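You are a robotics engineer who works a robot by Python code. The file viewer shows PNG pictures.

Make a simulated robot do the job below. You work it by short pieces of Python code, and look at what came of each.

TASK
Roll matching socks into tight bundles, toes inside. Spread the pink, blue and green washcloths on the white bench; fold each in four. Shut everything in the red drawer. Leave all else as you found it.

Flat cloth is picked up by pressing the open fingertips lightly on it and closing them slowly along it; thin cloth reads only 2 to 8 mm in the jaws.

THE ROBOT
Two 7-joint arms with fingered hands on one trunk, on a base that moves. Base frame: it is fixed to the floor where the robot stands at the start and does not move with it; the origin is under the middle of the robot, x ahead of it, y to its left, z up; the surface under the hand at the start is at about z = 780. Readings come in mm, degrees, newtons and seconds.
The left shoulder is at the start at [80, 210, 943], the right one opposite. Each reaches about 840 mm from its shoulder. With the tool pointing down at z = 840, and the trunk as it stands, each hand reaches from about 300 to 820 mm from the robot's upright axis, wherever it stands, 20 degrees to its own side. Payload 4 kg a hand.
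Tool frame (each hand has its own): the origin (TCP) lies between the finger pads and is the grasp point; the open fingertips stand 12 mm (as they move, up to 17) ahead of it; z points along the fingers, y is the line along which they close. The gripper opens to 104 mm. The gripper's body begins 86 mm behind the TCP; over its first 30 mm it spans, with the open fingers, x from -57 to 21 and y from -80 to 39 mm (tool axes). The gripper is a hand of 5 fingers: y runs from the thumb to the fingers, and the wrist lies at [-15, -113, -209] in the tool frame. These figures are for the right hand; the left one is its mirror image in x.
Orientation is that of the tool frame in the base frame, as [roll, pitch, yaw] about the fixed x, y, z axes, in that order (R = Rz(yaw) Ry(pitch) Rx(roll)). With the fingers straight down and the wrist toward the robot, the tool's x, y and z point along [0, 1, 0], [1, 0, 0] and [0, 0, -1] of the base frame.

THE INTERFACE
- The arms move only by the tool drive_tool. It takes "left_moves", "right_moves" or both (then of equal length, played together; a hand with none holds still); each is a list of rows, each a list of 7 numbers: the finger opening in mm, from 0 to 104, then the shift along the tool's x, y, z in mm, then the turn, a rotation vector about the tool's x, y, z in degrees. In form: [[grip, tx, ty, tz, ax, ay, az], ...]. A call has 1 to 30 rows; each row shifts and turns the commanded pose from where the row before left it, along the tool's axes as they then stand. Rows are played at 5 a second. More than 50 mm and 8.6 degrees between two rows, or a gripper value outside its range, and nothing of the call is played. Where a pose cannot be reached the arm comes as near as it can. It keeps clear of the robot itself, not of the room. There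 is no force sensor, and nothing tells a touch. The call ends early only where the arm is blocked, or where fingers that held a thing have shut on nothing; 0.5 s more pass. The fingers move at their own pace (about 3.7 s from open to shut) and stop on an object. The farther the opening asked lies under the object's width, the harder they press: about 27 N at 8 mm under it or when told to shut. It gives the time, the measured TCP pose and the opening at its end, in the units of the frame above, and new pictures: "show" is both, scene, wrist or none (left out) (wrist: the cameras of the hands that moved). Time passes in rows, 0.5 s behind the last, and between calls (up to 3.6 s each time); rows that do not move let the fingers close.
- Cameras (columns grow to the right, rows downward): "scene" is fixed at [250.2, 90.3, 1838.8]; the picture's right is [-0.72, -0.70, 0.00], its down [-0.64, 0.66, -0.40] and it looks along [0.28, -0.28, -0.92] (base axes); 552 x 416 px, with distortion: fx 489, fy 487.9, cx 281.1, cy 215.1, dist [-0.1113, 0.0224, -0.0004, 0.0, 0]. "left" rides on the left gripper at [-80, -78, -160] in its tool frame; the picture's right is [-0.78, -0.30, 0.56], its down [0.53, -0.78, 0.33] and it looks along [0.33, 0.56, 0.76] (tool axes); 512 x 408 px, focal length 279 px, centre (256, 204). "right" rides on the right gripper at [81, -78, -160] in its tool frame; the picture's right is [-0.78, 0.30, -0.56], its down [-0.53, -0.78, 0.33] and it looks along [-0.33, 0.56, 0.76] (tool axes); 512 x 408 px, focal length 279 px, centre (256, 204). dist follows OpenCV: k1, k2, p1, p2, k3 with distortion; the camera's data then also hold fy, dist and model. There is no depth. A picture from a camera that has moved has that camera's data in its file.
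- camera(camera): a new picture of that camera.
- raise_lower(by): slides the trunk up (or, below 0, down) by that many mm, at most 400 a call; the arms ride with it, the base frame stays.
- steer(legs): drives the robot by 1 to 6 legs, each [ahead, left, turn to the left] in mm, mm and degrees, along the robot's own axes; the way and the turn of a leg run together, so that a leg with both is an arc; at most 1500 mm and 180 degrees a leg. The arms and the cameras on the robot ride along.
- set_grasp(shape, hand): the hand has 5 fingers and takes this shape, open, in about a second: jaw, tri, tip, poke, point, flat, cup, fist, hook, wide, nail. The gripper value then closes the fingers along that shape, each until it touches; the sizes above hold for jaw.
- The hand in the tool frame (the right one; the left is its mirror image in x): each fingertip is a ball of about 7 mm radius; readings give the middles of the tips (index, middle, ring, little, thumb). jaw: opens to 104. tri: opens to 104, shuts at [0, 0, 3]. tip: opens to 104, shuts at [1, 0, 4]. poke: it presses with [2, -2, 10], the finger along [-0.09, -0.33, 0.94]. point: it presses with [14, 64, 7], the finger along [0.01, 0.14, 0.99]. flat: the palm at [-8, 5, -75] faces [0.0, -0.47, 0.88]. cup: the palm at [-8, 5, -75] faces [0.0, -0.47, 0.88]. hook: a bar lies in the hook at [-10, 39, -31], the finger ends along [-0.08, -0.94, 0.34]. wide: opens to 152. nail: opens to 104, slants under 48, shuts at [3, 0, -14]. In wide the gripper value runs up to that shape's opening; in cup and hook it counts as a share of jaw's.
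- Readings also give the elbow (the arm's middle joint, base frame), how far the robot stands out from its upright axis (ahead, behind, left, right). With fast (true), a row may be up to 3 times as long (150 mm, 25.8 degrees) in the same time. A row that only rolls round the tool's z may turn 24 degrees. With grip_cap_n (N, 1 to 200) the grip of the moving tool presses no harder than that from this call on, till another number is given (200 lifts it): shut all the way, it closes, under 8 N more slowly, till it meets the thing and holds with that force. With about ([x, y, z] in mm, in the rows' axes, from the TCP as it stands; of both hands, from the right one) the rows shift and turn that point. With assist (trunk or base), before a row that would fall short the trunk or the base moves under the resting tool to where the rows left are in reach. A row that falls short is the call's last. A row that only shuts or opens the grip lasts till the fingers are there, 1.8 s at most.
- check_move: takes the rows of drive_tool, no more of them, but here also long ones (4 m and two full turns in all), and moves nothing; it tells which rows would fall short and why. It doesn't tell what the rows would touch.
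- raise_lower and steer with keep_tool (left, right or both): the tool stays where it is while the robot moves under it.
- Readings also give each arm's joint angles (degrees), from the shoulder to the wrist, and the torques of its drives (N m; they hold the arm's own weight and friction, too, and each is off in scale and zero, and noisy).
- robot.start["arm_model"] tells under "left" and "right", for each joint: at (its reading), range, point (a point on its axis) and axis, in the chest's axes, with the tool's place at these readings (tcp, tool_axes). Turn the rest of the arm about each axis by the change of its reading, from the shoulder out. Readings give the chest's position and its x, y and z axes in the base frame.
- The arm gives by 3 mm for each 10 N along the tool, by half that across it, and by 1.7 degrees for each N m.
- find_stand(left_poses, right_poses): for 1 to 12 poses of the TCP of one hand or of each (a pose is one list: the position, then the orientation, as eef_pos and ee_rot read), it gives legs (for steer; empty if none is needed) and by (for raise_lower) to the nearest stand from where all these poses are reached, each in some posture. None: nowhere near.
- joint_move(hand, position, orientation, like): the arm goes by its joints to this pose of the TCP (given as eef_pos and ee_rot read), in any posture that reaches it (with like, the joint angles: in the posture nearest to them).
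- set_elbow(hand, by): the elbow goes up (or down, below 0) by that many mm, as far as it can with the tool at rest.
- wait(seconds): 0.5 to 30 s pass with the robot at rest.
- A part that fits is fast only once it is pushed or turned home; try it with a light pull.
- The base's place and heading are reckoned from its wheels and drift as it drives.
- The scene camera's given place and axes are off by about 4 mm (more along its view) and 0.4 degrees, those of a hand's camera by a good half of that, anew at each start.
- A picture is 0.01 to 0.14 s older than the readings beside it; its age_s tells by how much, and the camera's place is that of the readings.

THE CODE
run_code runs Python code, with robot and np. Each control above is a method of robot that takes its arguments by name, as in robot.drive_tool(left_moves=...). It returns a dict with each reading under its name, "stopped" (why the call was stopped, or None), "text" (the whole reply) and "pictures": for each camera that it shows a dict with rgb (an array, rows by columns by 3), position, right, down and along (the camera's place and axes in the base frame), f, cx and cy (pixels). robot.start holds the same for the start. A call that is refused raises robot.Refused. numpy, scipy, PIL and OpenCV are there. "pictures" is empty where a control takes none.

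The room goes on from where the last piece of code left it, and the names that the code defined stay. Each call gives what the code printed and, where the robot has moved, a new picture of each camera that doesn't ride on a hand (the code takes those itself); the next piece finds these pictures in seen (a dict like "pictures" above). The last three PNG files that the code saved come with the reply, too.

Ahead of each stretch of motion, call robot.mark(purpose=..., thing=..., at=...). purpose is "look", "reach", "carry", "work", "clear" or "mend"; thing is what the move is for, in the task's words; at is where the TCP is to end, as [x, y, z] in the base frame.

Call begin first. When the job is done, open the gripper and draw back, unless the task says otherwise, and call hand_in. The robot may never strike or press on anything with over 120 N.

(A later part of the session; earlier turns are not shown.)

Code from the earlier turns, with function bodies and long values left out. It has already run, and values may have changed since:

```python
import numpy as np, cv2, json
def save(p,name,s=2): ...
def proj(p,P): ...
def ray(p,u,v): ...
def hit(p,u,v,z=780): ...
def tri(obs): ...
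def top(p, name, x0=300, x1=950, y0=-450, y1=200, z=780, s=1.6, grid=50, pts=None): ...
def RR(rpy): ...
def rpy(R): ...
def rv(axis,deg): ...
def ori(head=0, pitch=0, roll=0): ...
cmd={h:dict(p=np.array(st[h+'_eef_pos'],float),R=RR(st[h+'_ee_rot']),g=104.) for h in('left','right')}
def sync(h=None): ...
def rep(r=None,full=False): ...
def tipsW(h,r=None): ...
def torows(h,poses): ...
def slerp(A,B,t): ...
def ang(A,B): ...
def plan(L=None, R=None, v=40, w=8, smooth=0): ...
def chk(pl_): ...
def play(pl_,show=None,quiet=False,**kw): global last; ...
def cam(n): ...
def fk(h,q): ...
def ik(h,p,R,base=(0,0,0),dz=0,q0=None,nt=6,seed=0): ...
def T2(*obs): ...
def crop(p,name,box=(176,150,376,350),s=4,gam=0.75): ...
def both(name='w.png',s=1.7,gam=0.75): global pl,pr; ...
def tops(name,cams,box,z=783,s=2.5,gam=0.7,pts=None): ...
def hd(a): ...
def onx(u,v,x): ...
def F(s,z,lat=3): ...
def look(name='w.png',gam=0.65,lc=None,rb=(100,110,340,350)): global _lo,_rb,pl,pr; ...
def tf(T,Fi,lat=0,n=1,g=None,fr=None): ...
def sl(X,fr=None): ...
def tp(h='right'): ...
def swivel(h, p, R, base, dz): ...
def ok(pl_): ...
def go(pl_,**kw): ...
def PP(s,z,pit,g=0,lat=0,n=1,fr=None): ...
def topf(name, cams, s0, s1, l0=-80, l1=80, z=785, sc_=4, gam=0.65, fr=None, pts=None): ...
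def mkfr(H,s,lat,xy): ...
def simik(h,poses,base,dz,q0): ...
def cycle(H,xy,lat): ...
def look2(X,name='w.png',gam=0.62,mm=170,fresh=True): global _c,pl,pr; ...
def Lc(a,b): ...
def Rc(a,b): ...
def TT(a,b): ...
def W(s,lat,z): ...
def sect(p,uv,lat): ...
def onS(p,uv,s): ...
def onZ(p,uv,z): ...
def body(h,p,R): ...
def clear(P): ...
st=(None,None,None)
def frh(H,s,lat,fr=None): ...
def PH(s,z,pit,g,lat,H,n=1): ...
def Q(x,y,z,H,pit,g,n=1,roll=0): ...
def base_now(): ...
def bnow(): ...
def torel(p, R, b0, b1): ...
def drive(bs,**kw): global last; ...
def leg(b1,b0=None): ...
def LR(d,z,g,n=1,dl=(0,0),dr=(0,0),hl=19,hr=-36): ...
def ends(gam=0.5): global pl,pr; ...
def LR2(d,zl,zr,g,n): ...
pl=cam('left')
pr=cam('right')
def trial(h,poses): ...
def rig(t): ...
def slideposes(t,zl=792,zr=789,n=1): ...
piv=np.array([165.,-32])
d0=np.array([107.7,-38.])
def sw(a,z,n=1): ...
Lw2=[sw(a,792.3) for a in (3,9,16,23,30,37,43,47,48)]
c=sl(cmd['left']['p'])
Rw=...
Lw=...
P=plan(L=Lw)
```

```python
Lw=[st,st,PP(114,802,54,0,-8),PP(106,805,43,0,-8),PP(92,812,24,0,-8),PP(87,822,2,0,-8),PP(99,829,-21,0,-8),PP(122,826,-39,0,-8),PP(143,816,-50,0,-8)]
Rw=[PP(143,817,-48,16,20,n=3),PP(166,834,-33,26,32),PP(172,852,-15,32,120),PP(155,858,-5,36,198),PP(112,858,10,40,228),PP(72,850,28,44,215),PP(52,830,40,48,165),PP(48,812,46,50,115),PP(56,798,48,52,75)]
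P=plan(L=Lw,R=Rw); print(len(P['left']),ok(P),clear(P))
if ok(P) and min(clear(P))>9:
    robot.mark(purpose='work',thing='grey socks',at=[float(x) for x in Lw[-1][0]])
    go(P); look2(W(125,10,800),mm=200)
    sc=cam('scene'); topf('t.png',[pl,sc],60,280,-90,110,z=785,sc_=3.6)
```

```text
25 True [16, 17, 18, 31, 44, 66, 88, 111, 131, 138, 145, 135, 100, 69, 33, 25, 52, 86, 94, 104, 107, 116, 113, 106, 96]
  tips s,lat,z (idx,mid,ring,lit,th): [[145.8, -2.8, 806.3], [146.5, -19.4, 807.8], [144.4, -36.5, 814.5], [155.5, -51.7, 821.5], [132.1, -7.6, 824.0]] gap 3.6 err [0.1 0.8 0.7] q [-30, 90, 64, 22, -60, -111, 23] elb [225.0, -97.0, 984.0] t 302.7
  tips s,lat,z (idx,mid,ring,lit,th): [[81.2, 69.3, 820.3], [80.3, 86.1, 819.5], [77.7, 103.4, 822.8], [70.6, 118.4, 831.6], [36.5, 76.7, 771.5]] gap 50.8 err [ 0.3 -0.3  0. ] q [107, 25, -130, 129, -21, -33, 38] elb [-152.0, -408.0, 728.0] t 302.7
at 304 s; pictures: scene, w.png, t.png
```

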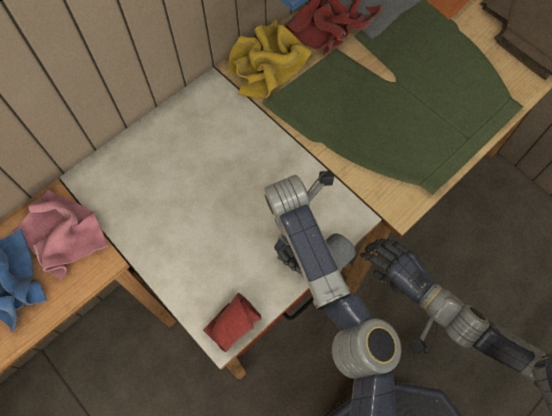

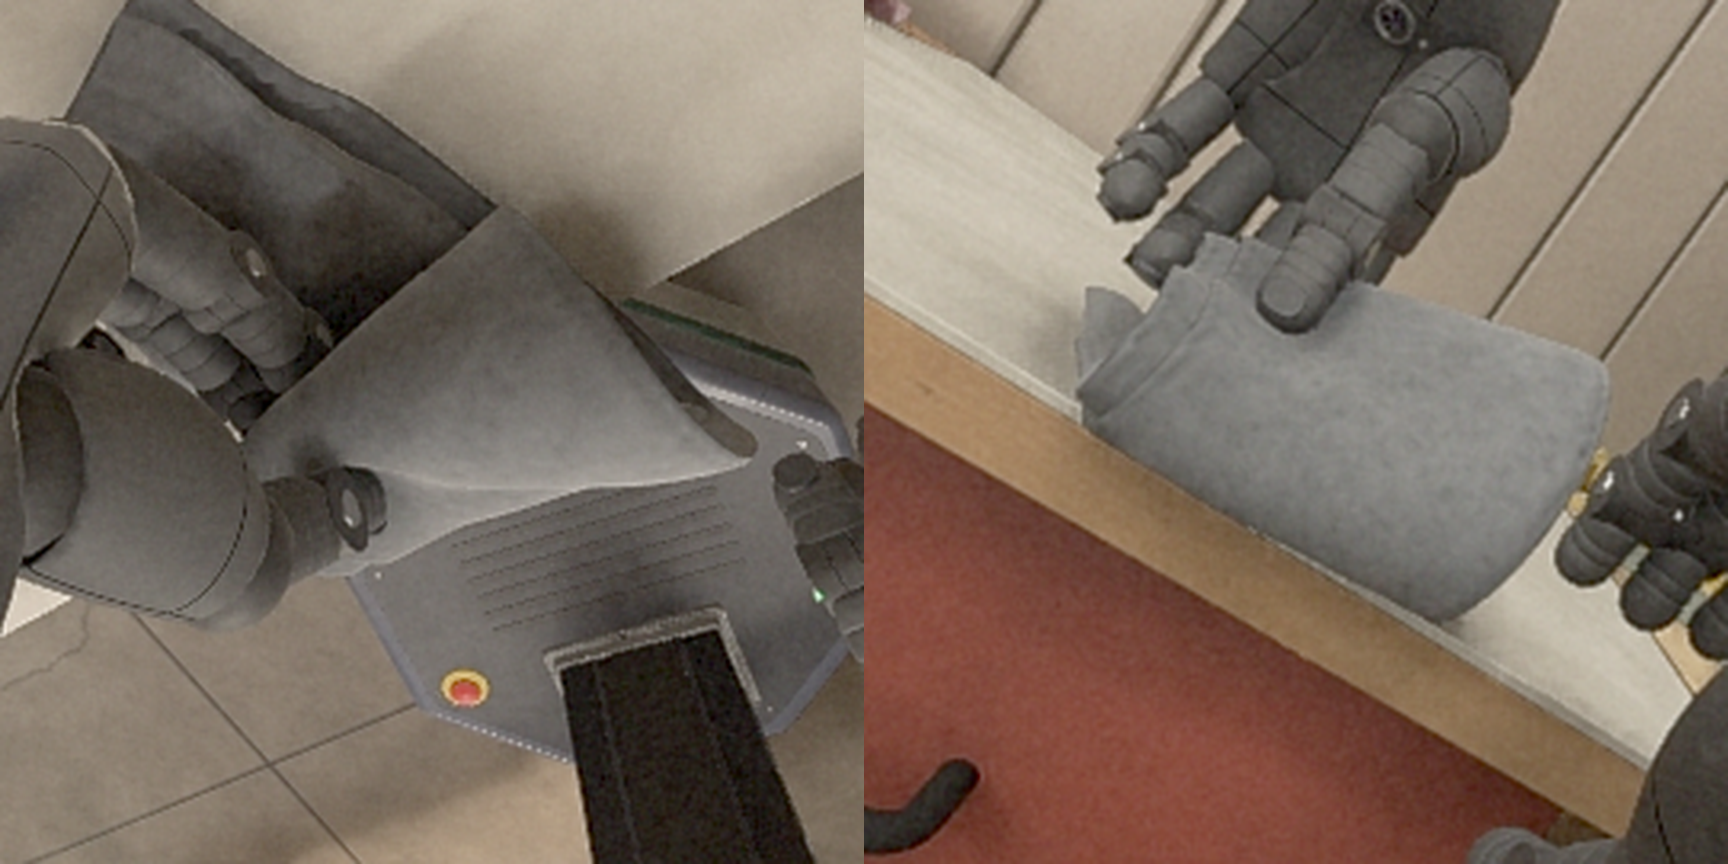

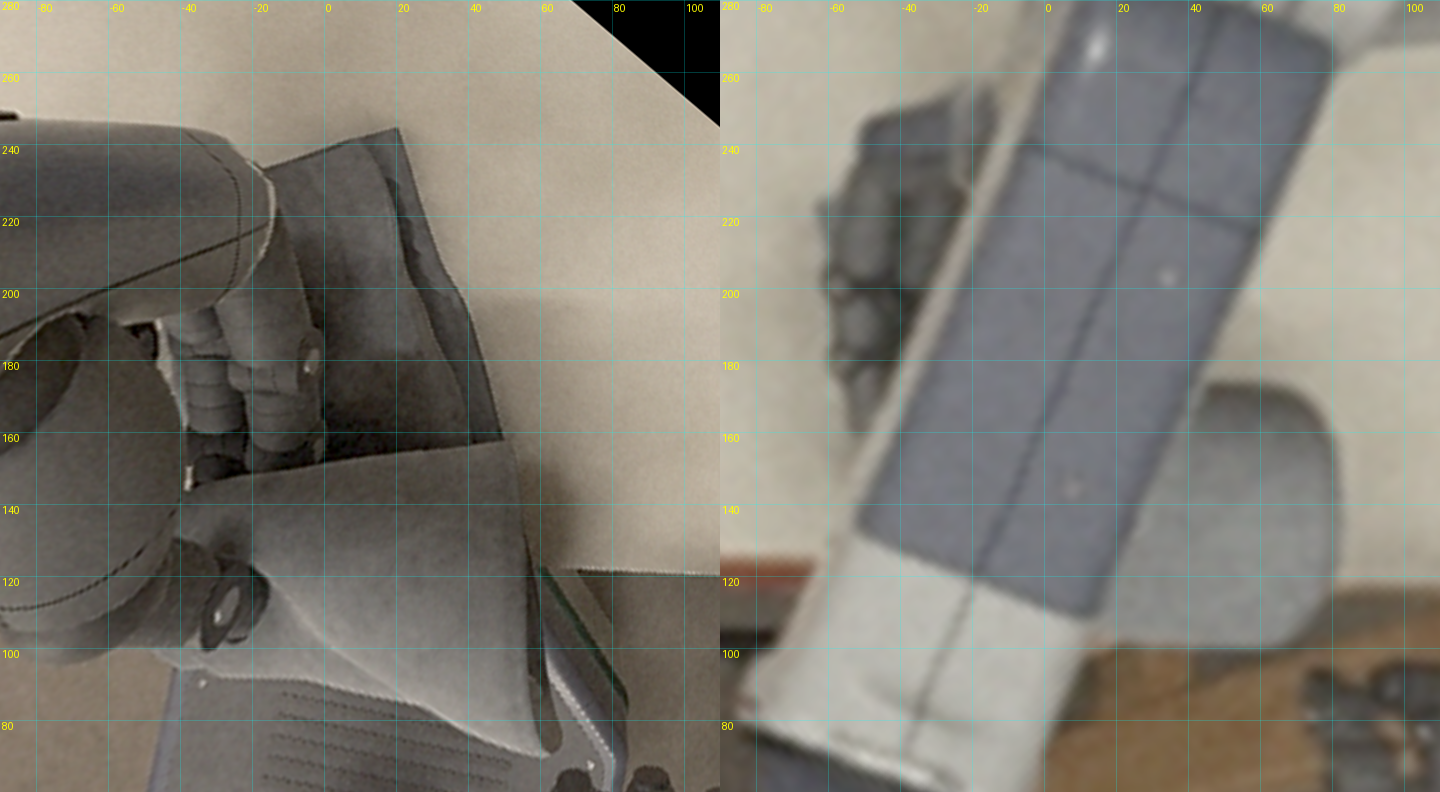

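```python
for a,b in [((752,452),(1595,365)),((752,452),(1600,420)),((752,452),(1560,510)),((505,205),(1595,365)),((330,572),(1085,412))]:
    print(a,b,TT(a,b))
for b in [(1370,285),(1480,320),(1590,358)]:
    print([onS(pr,Rc(*b),s) for s in (110,125,140,155)])
for b in [(1200,495),(1320,560),(1440,622)]:
    print([onS(pr,Rc(*b),s) for s in (100,110,120)])
```

```text
(752, 452) (1595, 365) (array([125.,  62., 855.]), np.float64(11.2))
(752, 452) (1600, 420) (array([116.,  65., 844.]), np.float64(3.3))
(752, 452) (1560, 510) (array([100.,  65., 823.]), np.float64(1.9))
(505, 205) (1595, 365) (array([177.,  64., 856.]), np.float64(11.8))
(330, 572) (1085, 412) (array([102., -34., 789.]), np.float64(8.9))
[array([110.,   3., 838.]), array([125.,   4., 838.]), array([140.,   4., 837.]), array([155.,   5., 837.])]
[array([110.,  26., 846.]), array([125.,  28., 846.]), array([140.,  30., 846.]), array([155.,  32., 846.])]
[array([110.,  51., 854.]), array([125.,  55., 855.]), array([140.,  58., 855.]), array([155.,  62., 856.])]
[array([100.,  -1., 784.]), array([110.,  -1., 781.]), array([120.,  -1., 778.])]
[array([100.,  27., 785.]), array([110.,  28., 782.]), array([120.,  29., 779.])]
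[array([100.,  56., 787.]), array([110.,  59., 784.]), array([120.,  62., 781.])]
at 304 s; pictures: none, as the robot has not moved
```

```python
Rw=[tf((52,780),(86,850),48,n=3),tf((76,785),(106,866),28,n=2),tf((95,772),(123,857),25,n=2),tf((106,765),(127,843),25,n=2),tf((109,781),(126,830),25,n=5),tf((112,791),(123,812),25,n=5),tf((113,792),(123,809),25,n=3,g=0)]
P=plan(R=Rw); print(len(P['right']),ok(P),clear(P),[round(x[2]) for x in Rw])
if ok(P):
    robot.mark(purpose='reach',thing='grey socks',at=[float(x) for x in Rw[-1][0]])
    go(P,grip_cap_n=10)
    look2(W(125,15,803),mm=200)
```

```text
22 True [88, 79, 71, 56, 42, 33, 25, 23, 21, 21, 21, 21, 20, 20, 20, 21, 21, 21, 21, 21, 21, 21] [63, 71, 74, 66, 37, 9, 0]
  tips s,lat,z (idx,mid,ring,lit,th): [[125.3, 17.9, 813.8], [123.4, 36.0, 809.3], [117.1, 52.5, 807.3], [105.9, 67.9, 813.3], [111.3, 25.5, 787.1]] gap 7.0 err [-0.2 -0.1  0.8] q [86, 17, -120, 112, -74, -26, 83] elb [-102.0, -390.0, 711.0] t 312.5
at 313 s; pictures: scene, w.png
```

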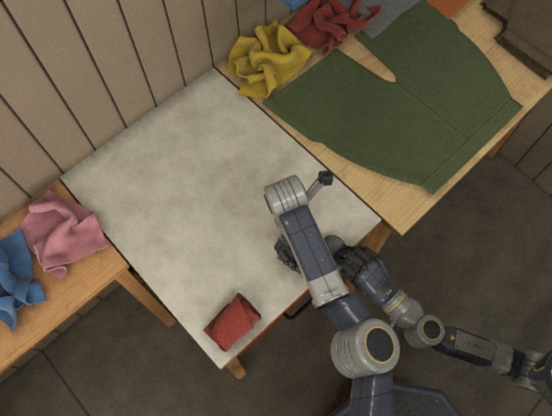

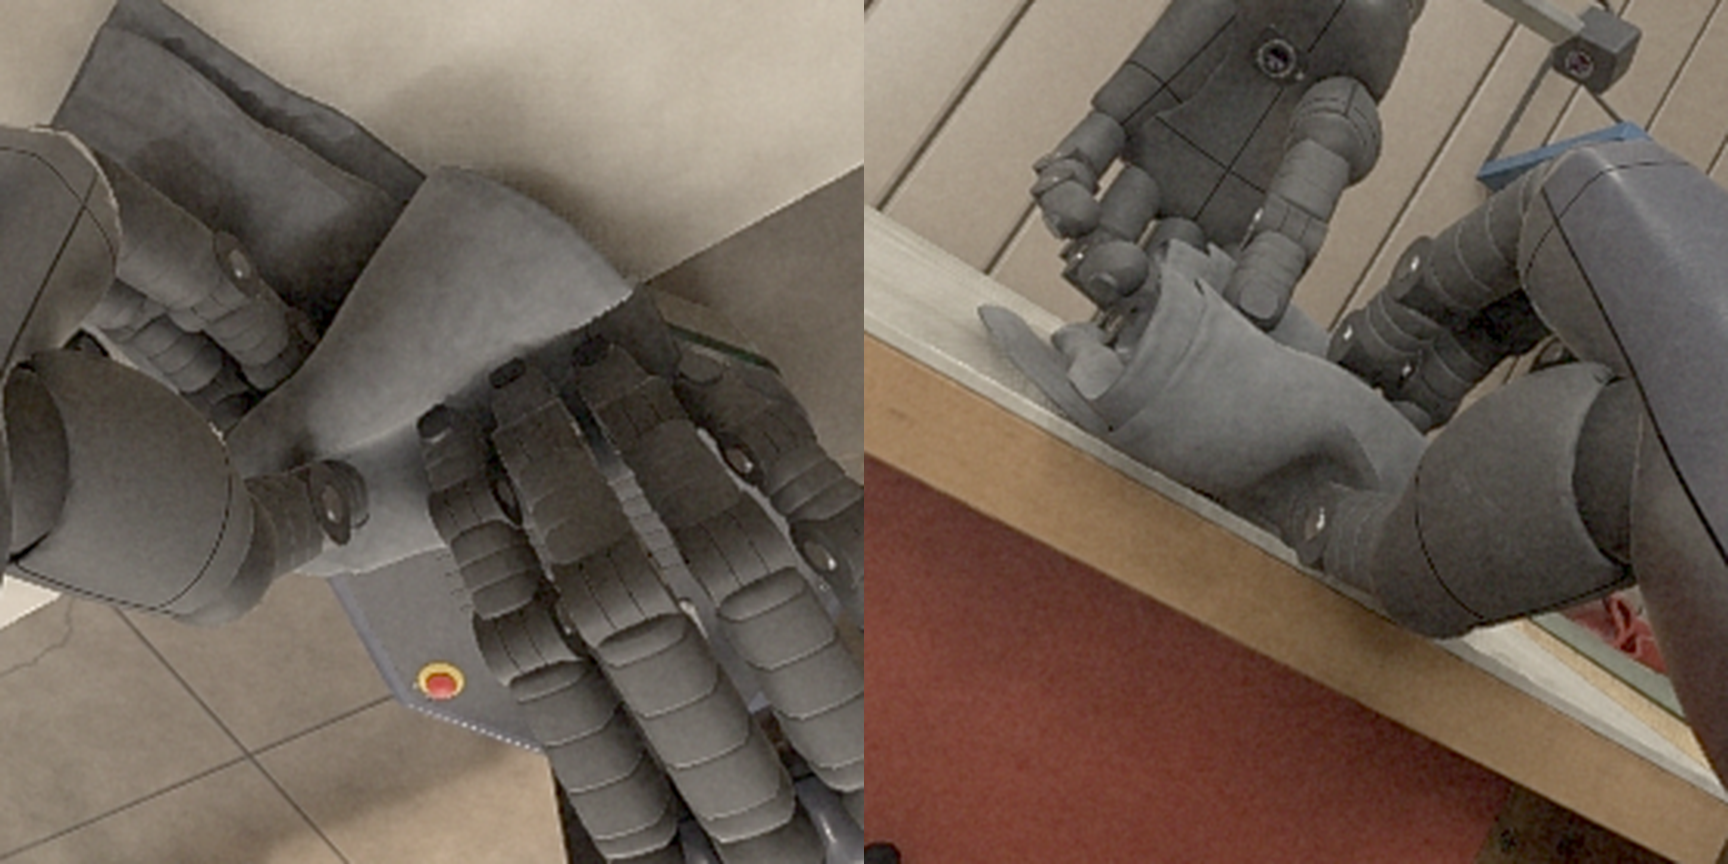

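```python
piv=np.array([110.,-32]); d0=np.array([97.,24.])
def sw(a,z,n=1):
    c,s_=np.cos(np.radians(a)),np.sin(np.radians(a)); p=piv+np.array([d0[0]*c-d0[1]*s_,d0[0]*s_+d0[1]*c])
    return PH(p[0],z,2,16,p[1],15-a,n)
Lw=[PP(145,819,-48,20,-8,n=3),PP(168,840,-33,24,-11),PH(198,838,-10,18,-10,10),sw(0,812),sw(0,799),sw(0,792.3,2)]
P=plan(L=Lw); print(len(P['left']),ok(P),clear(P))
Lw2=[sw(a,792.3) for a in (3,8,13,17,19)]
if ok(plan(L=Lw+Lw2)):
    robot.mark(purpose='reach',thing='grey socks',at=[float(x) for x in Lw[-1][0]])
    go(P)
    robot.mark(purpose='work',thing='grey socks',at=[float(x) for x in Lw2[-1][0]])
    P=plan(L=Lw2); print(clear(P)); go(P)
    look2(W(160,10,797),mm=220)
    sc=cam('scene'); topf('t.png',[pl,sc],60,280,-90,110,z=785,sc_=3.5)
```

```text
14 True [22, 22, 23, 33, 44, 49, 54, 52, 51, 41, 33, 27, 25, 23]
  tips s,lat,z (idx,mid,ring,lit,th): [[222.3, -6.9, 792.5], [218.7, -23.3, 791.7], [216.1, -39.1, 796.1], [213.2, -56.0, 807.7], [193.9, -4.5, 792.0]] gap 15.2 err [0.4 0.9 3.2] q [-56, 68, 48, 65, -70, -80, 33] elb [104.0, -141.0, 869.1] t 316.8
[21, 17, 14, 11, 10]
  tips s,lat,z (idx,mid,ring,lit,th): [[207.3, 27.4, 792.1], [207.9, 10.9, 792.0], [206.7, -5.3, 795.0], [209.1, -20.1, 807.2], [184.4, 19.6, 793.2]] gap 14.4 err [0.4 1.3 2.4] q [-58, 66, 48, 70, -58, -77, 14] elb [93.0, -141.0, 861.0] t 318.3
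at 319 s; pictures: scene, w.png, t.png
```

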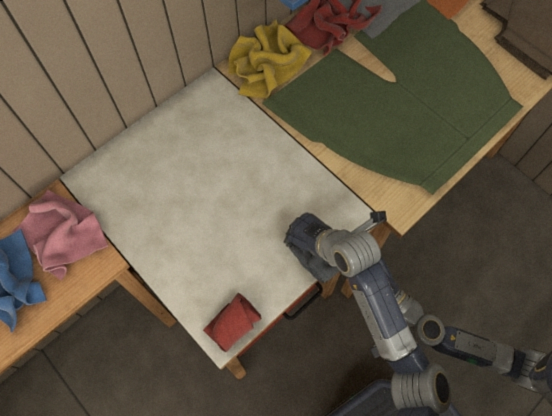

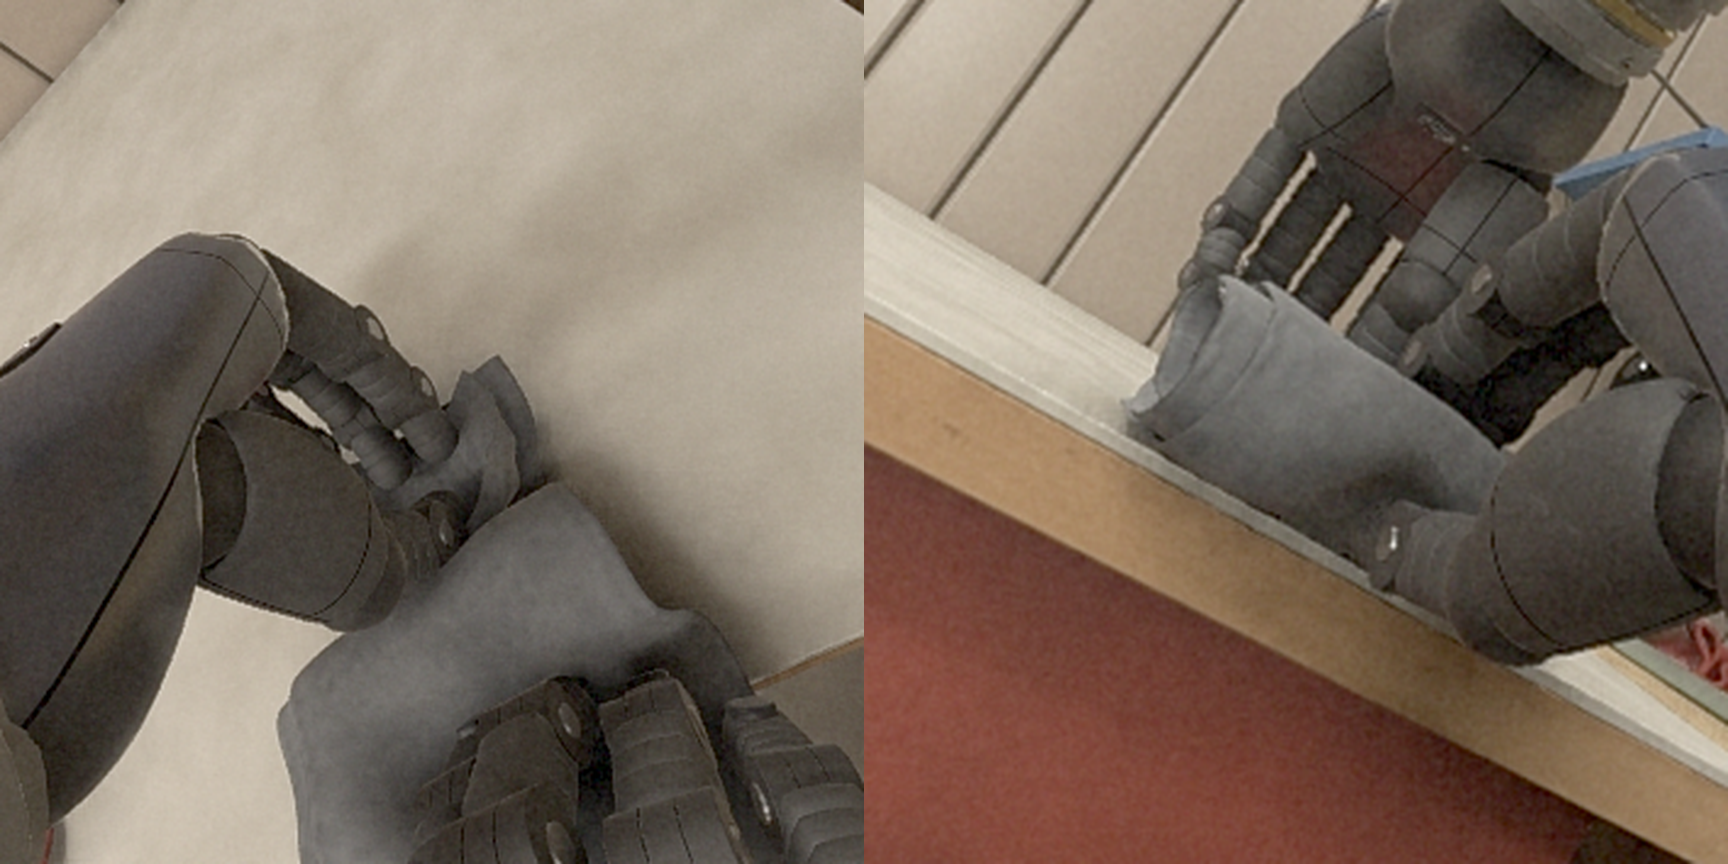

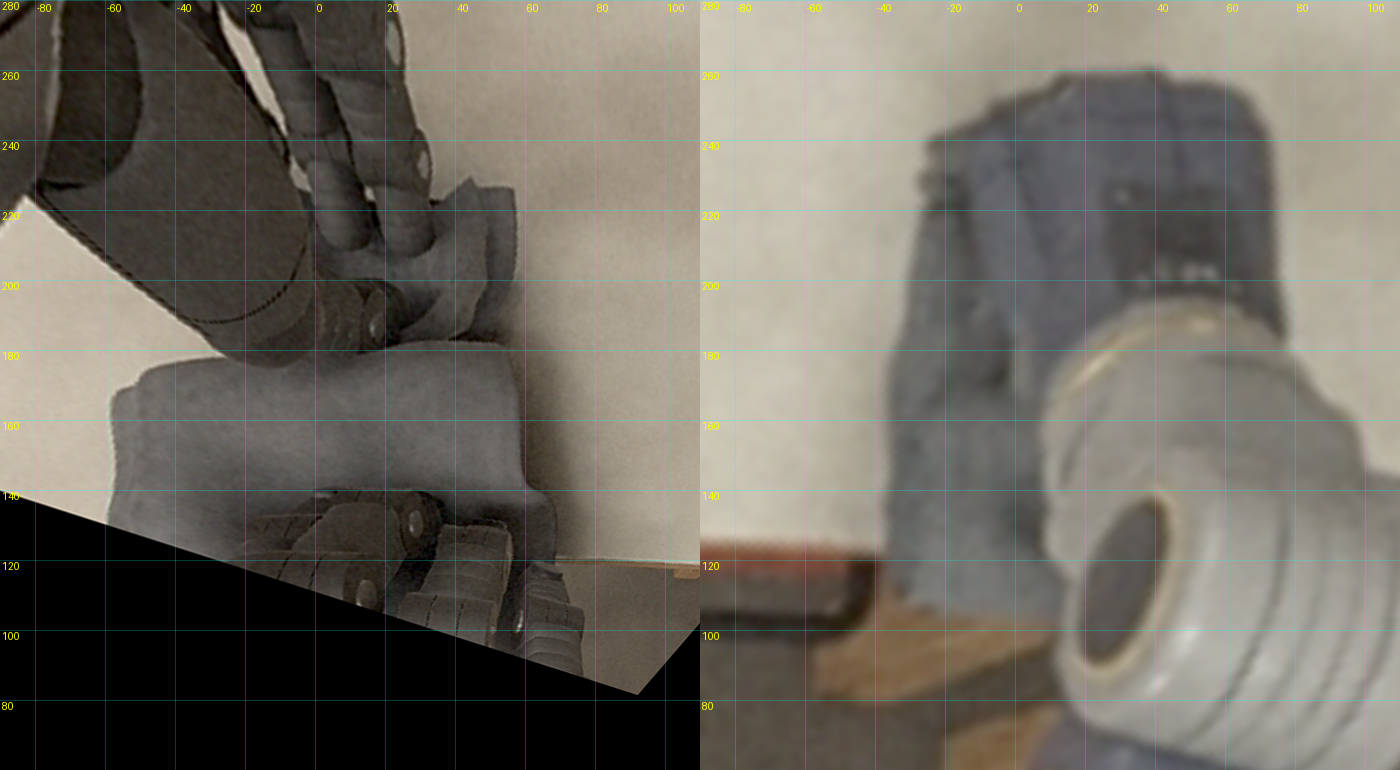

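```python
c=sl(cmd['left']['p']); print(c, sl(cmd['right']['p']))
Lw=[PH(c[0]-20,792.3,2,16,c[1],-4,3),PH(c[0]-14,822,2,16,c[1],-4),PH(200,865,2,24,-60,-2),PP(195,880,2,36,-170),PP(190,885,2,44,-222),st,st,st]
Rw=[PP(95,800,54,0,25),PP(95,801,52,0,25),PP(97,805,42,0,25),PP(105,816,20,0,25),PP(121,827,-4,0,25),PP(142,829,-26,0,25),PP(158,824,-42,0,25),PP(165,816,-50,0,25)]
P=plan(L=Lw,R=Rw); print(len(P['left']),ok(P),clear(P))
if ok(P) and min(clear(P))>9:
    robot.mark(purpose='work',thing='grey socks',at=[float(x) for x in Rw[-1][0]])
    go(P); look2(W(160,15,800),mm=200)
    sc=cam('scene'); topf('t.png',[pr,sc],80,260,-80,110,z=795,sc_=4)
```

```text
[193.9  22.3 792.3] [115.  25. 802.]
19 True [8, 6, 3, 12, 31, 55, 82, 100, 109, 121, 95, 75, 63, 49, 45, 50, 67, 91, 120]
at 319 s; pictures: scene
```

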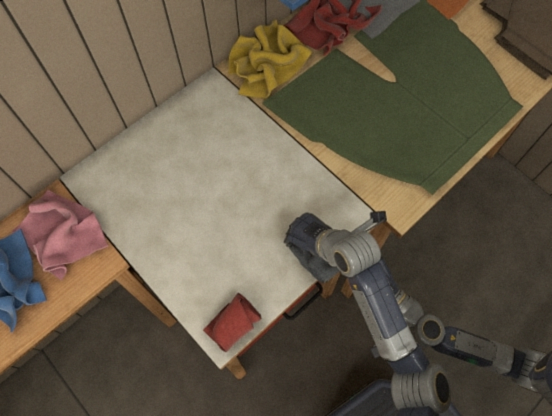

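```python
Rw=[PP(95,802,64,0,25),PP(95,802,63,0,25),PP(96,804,48,0,25),PP(103,815,23,0,25),PP(121,827,-4,0,25),PP(142,829,-26,0,25),PP(158,824,-42,0,25),PP(165,816,-50,0,25)]
P=plan(L=Lw,R=Rw); print(len(P['left']),ok(P),clear(P))
if ok(P) and min(clear(P))>=9:
    robot.mark(purpose='work',thing='grey socks',at=[float(x) for x in Rw[-1][0]])
    go(P); look2(W(160,15,800),mm=200)
    sc=cam('scene'); topf('t.png',[pr,sc],80,260,-80,110,z=795,sc_=4)
```

```text
21 True [10, 10, 11, 22, 39, 61, 86, 103, 110, 117, 129, 109, 89, 73, 63, 49, 45, 50, 67, 91, 120]
  tips s,lat,z (idx,mid,ring,lit,th): [[219.4, -217.2, 882.1], [220.5, -234.1, 883.8], [220.2, -250.5, 885.7], [220.9, -266.1, 899.2], [161.7, -223.0, 880.7]] gap 43.7 err [0.9 1.  0.5] q [-42, 74, 52, 99, -56, -95, -27] elb [167.0, -125.0, 901.0] t 324.1
  tips s,lat,z (idx,mid,ring,lit,th): [[169.8, 19.2, 805.7], [168.5, 36.5, 807.2], [168.6, 52.4, 813.3], [178.5, 67.8, 821.5], [155.3, 25.1, 825.5]] gap 5.9 err [0.3 0.  1.1] q [-14, 93, -49, 4, 50, -108, 6] elb [228.0, -298.0, 998.0] t 324.1
at 324 s; pictures: scene, w.png, t.png
```

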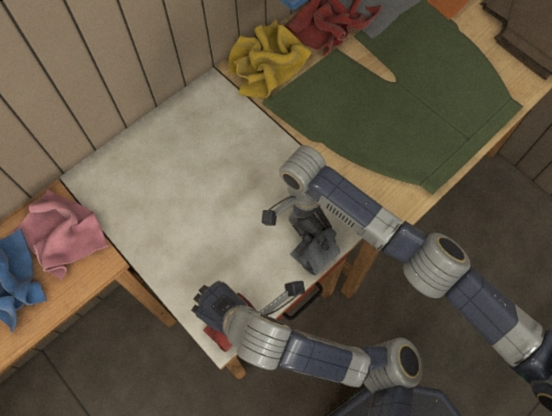

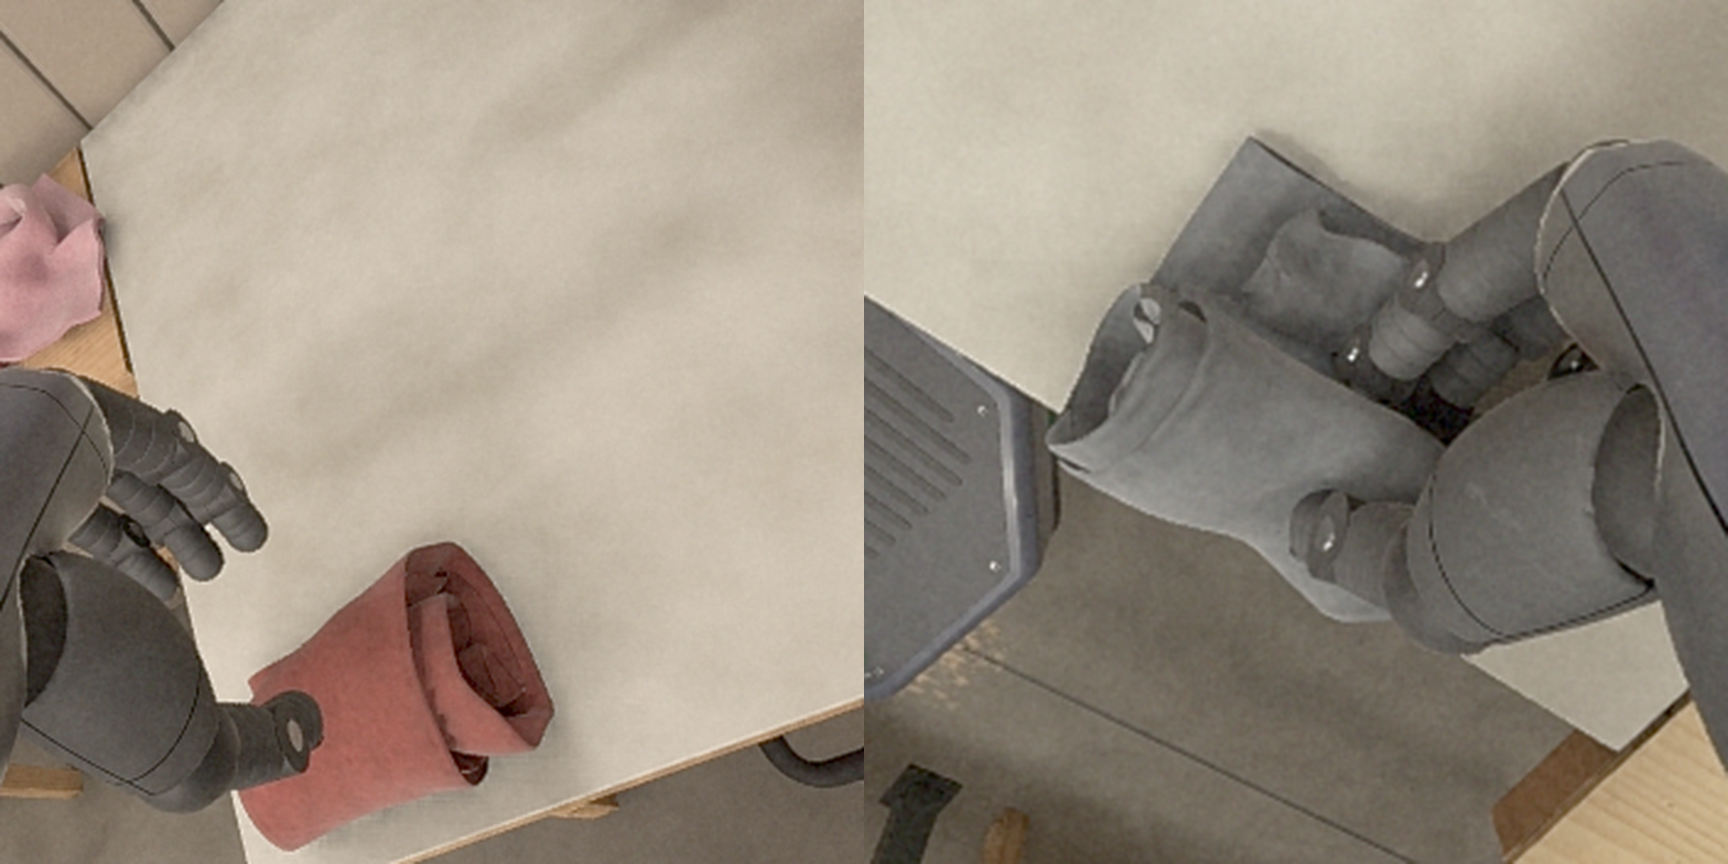

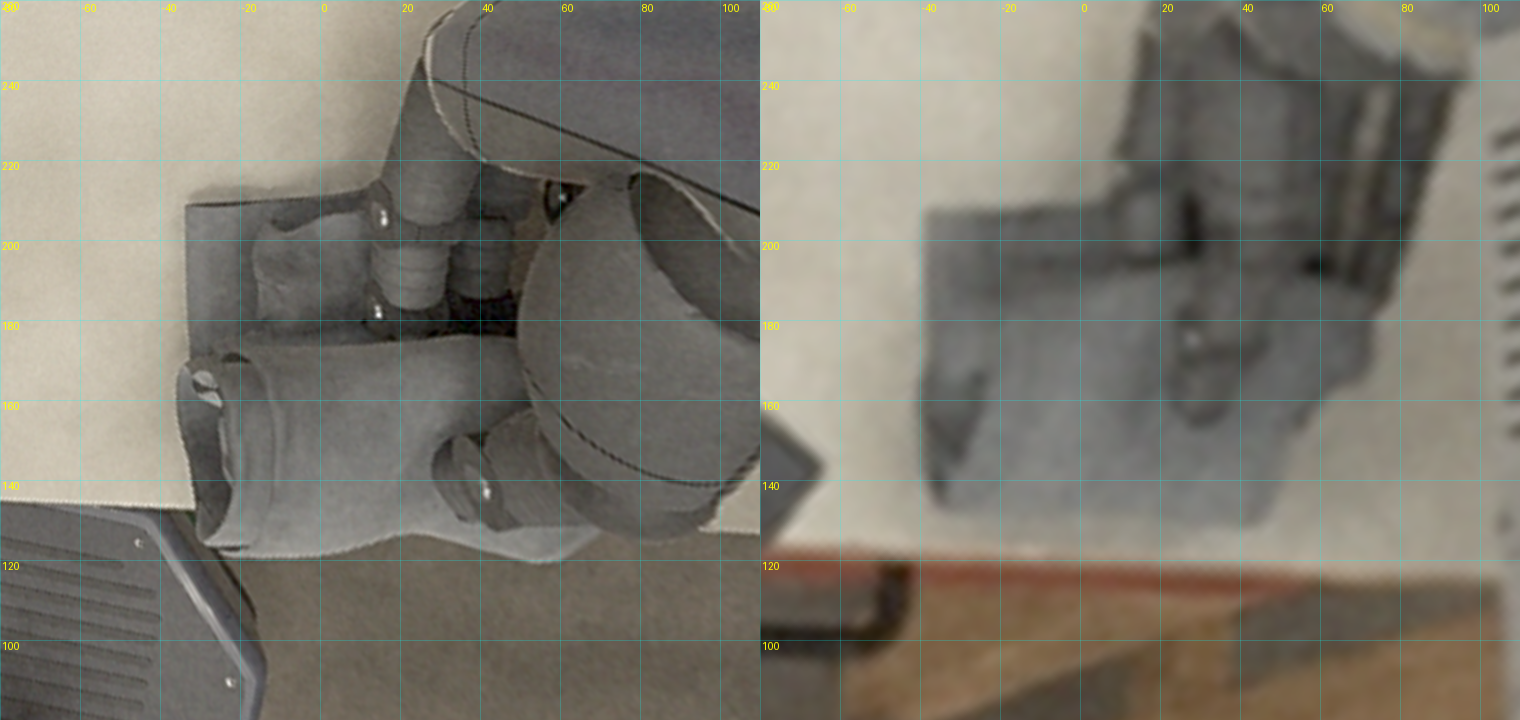

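```python
Rw=[Q(443,-262,814,0,-49,0,2),Q(444,-305,813,0,-49,0,2),Q(445,-332,812,0,-49,0,2)]
Rw2=[Q(447,-332,813,0,-47,22,5),Q(463,-332,818,0,-38,32,3)]
P=plan(R=Rw+Rw2); print(len(P['right']),ok(P))
if ok(P):
    robot.mark(purpose='carry',thing='grey socks',at=[445,-332,812]); go(plan(R=Rw))
    robot.mark(purpose='clear',thing='grey socks',at=[463,-332,818]); go(plan(R=Rw2))
    pr=cam('right'); pl=cam('left')
    crop(pr,'w.png',(100,120,380,380),3.2,0.6)
    top(pl,'t.png',400,560,-80,100,805,4)
```

```text
14 True
  tips s,lat,z (idx,mid,ring,lit,th): [[171.1, 111.6, 803.4], [170.2, 128.7, 804.0], [170.9, 144.9, 809.7], [180.6, 160.3, 817.9], [157.4, 117.6, 821.8]] gap 5.9 err [ 0.  -0.5  1.6] q [-5, 93, -48, 5, 48, -107, -3] elb [224.0, -346.0, 995.0] t 325.8
  tips s,lat,z (idx,mid,ring,lit,th): [[198.2, 112.0, 804.3], [200.7, 128.1, 801.2], [200.8, 145.1, 807.4], [208.9, 160.9, 816.1], [167.0, 117.6, 829.4]] gap 32.4 err [-1.3 -0.3  1.2] q [5, 88, -53, 28, 56, -105, 6] elb [210.0, -395.0, 967.0] t 327.9
at 328 s; pictures: scene, w.png, t.png
```

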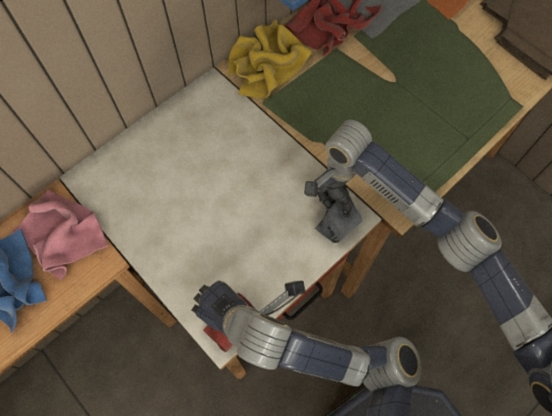

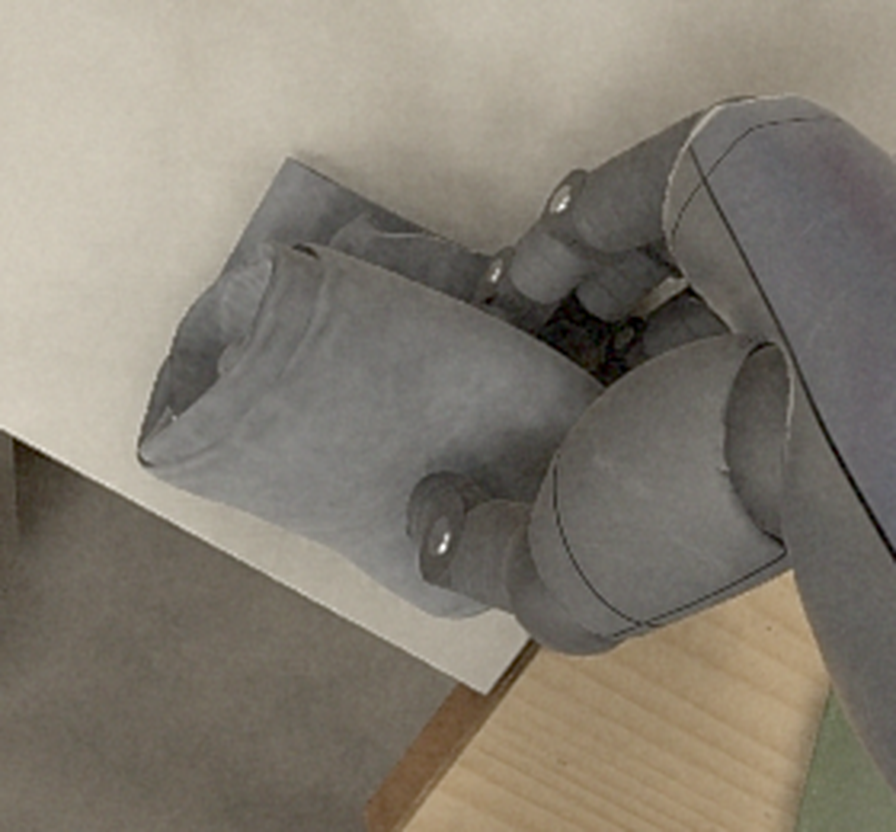

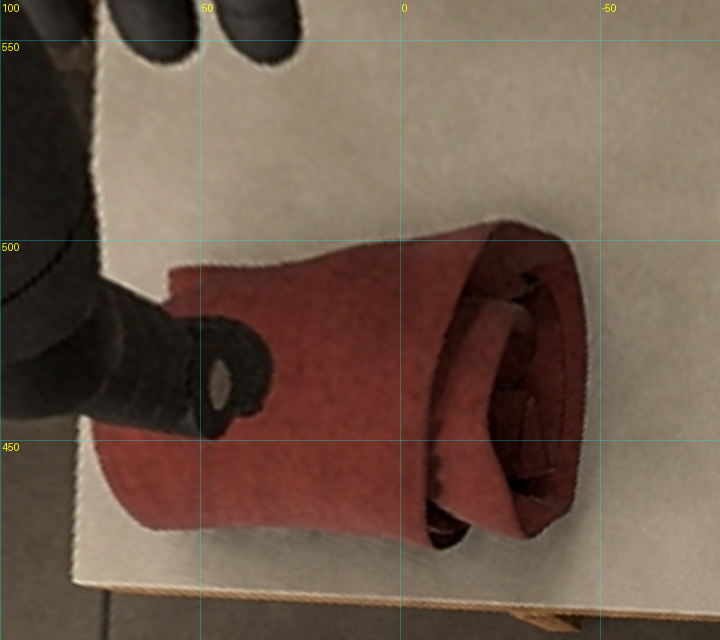

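```python
Rw=[Q(487,-334,830,0,-28,34,2),Q(500,-370,870,0,-10,36),Q(470,-470,900,0,2,36),Q(440,-550,905,0,2,36)]
Lw=[Q(465,6,880,0,2,36),Q(463,5,850,0,2,28),Q(463,5,832,0,2,26),Q(463,5,820,0,2,26,2)]
P=plan(L=Lw,R=Rw,smooth=0); print(len(P['left']),ok(P),clear(P))
Ls=[Q(468,-8,820,0,2,26),Q(490,-60,820,0,2,26,2),Q(525,-140,820,0,2,26,3),Q(550,-220,820,0,2,26,3),Q(558,-300,820,0,2,26,3),Q(558,-338,820,0,2,26,2)]
P2=plan(L=Lw+Ls,R=Rw+[st]*len(Ls)); print(ok(P2),clear(P2))
if ok(P2):
    robot.mark(purpose='reach',thing='red socks',at=[463,5,820]); go(P)
    pl=cam('left'); crop(pl,'w.png',(160,130,440,390),3.2,0.6)
```

```text
11 True [166, 164, 165, 170, 179, 207, 238, 272, 299, 327, 354]
left hand would fall short: row 25 (row 25: joint 4 at its end (1 is at the shoulder); short by 15.0 mm and 0.0 degrees; no clear posture reaches the last pose from here; it does with the base 71.0 mm ahead and -71.0 to the left; it does with the tool turned by [0.0, -30.0, 0.0] degrees about the base axes; with assist the robot looks for a place from which the rows are in reach)
left fingertips at the last pose, as now bent (base frame): [[588.0, -344.0, 817.0], [588.0, -327.0, 818.0], [588.0, -310.0, 821.0], [589.0, -295.0, 833.0], [529.0, -338.0, 816.0]]
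right fingertips at the last pose, as now bent (base frame): [[456.0, -544.0, 904.0], [458.0, -561.0, 903.0], [452.0, -578.0, 907.0], [454.0, -593.0, 919.0], [419.0, -550.0, 903.0]]
False [166, 164, 165, 170, 179, 207, 238, 272, 299, 327, 354, 342, 318, 294, 271, 248, 227, 206, 187, 170, 151, 135, 121, 102, 84]
left hand would fall short: row 25 (row 25: joint 4 at its end (1 is at the shoulder); short by 15.0 mm and 0.0 degrees; no clear posture reaches the last pose from here; it does with the base 71.0 mm ahead and -71.0 to the left; it does with the tool turned by [0.0, -30.0, 0.0] degrees about the base axes; with assist the robot looks for a place from which the rows are in reach)
left fingertips at the last pose, as now bent (base frame): [[588.0, -344.0, 817.0], [588.0, -327.0, 818.0], [588.0, -310.0, 821.0], [589.0, -295.0, 833.0], [529.0, -338.0, 816.0]]
right fingertips at the last pose, as now bent (base frame): [[456.0, -544.0, 904.0], [458.0, -561.0, 903.0], [452.0, -578.0, 907.0], [454.0, -593.0, 919.0], [419.0, -550.0, 903.0]]
at 329 s; pictures: scene
```

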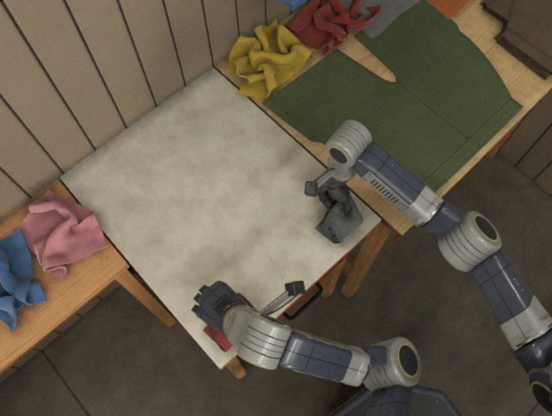

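```python
Lw=[Q(465,14,880,0,2,36),Q(463,22,850,0,2,28),Q(463,24,832,0,2,26),Q(463,24,819,0,2,26,2)]
P=plan(L=Lw,R=Rw,smooth=0)
Ls=[Q(468,11,819,0,2,26),Q(490,-40,819,-1,2,26,2),Q(525,-120,819,-2,2,26,3),Q(550,-200,819,-3,2,26,3),Q(558,-275,819,-4,2,26,3),Q(558,-312,819,-5,2,26,2)]
P2=plan(L=Lw+Ls,R=Rw+[st]*len(Ls)); print(ok(P2),clear(P2))
if ok(P2):
    robot.mark(purpose='reach',thing='red socks',at=[463,24,819]); go(P)
    pl=cam('left'); crop(pl,'w.png',(160,130,440,390),3.2,0.6)
```

```text
True [169, 170, 175, 183, 195, 224, 256, 290, 318, 345, 373, 361, 337, 315, 291, 269, 247, 226, 206, 187, 169, 152, 137, 125, 115]
  tips s,lat,z (idx,mid,ring,lit,th): [[206.6, -233.5, 816.3], [207.3, -250.2, 816.7], [206.6, -266.2, 820.7], [210.0, -280.9, 832.9], [166.0, -239.1, 816.2]] gap 24.7 err [1.3 0.3 1. ] q [-44, 64, 60, 104, -48, -90, -28] elb [148.0, -114.0, 856.0] t 331.7
  tips s,lat,z (idx,mid,ring,lit,th): [[184.9, 329.0, 902.7], [185.1, 346.1, 903.0], [184.7, 364.4, 906.9], [187.1, 379.2, 918.8], [133.7, 336.1, 900.7]] gap 34.2 err [-2.4 -0.7  0.3] q [44, 78, -40, 66, 58, -87, -7] elb [78.0, -544.0, 920.0] t 331.7
at 332 s; pictures: scene, w.png
```

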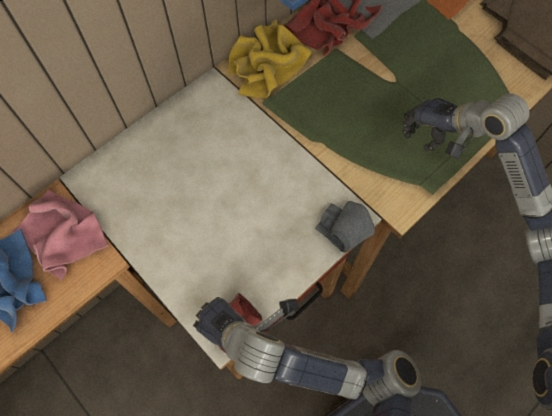

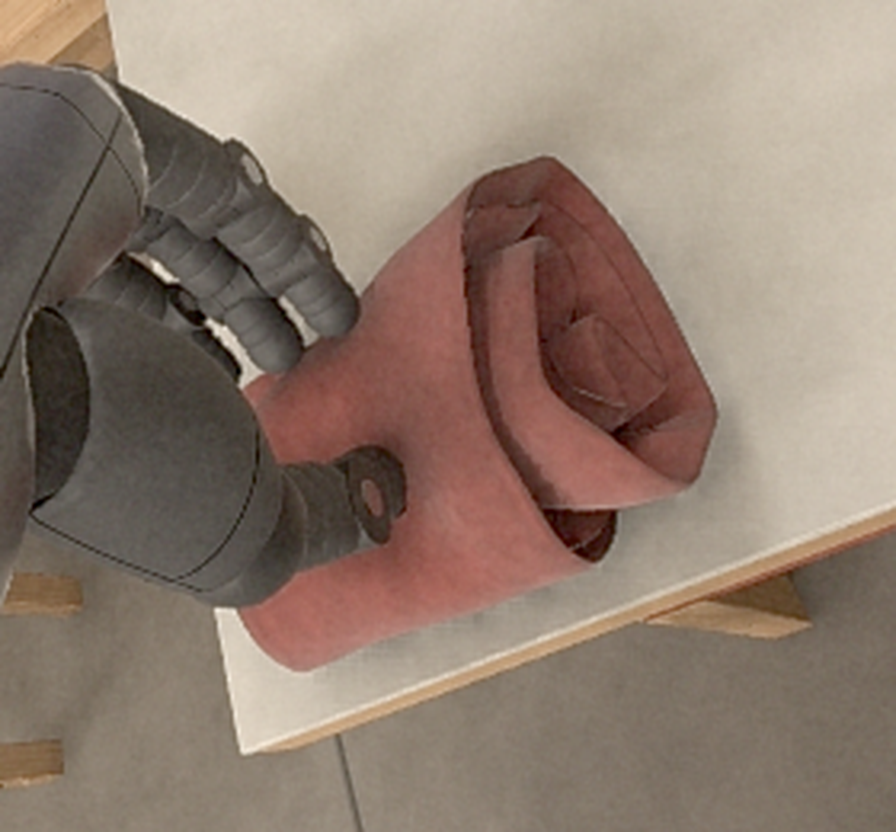

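```python
z=814
Ls=[Q(463,24,z,0,2,26),Q(468,11,z,0,2,26),Q(490,-40,z,-1,2,26,2),Q(525,-120,z,-2,2,26,3),Q(550,-200,z,-3,2,26,3),Q(560,-275,z,-4,2,26,3),Q(562,-310,z,-5,2,26,2)]
robot.mark(purpose='carry',thing='red socks',at=[562,-310,z]); go(plan(L=Ls))
pl=cam('left'); save(pl,'w.png',2) if False else crop(pl,'w.png',(100,60,512,408),2.4,0.6)
sc=cam('scene'); top(sc,'t.png',380,640,-420,-220,800,4)
```

```text
tips s,lat,z (idx,mid,ring,lit,th): [[303.0, 102.5, 812.9], [303.2, 85.3, 812.3], [300.4, 69.0, 815.9], [303.2, 53.7, 828.0], [268.3, 92.6, 812.9]] gap 21.8 err [1.5 0.  1.4] q [-37, 86, 44, 18, -66, -66, 35] elb [198.0, -119.1, 961.0] t 335.2
at 335 s; pictures: scene, w.png, t.png
```

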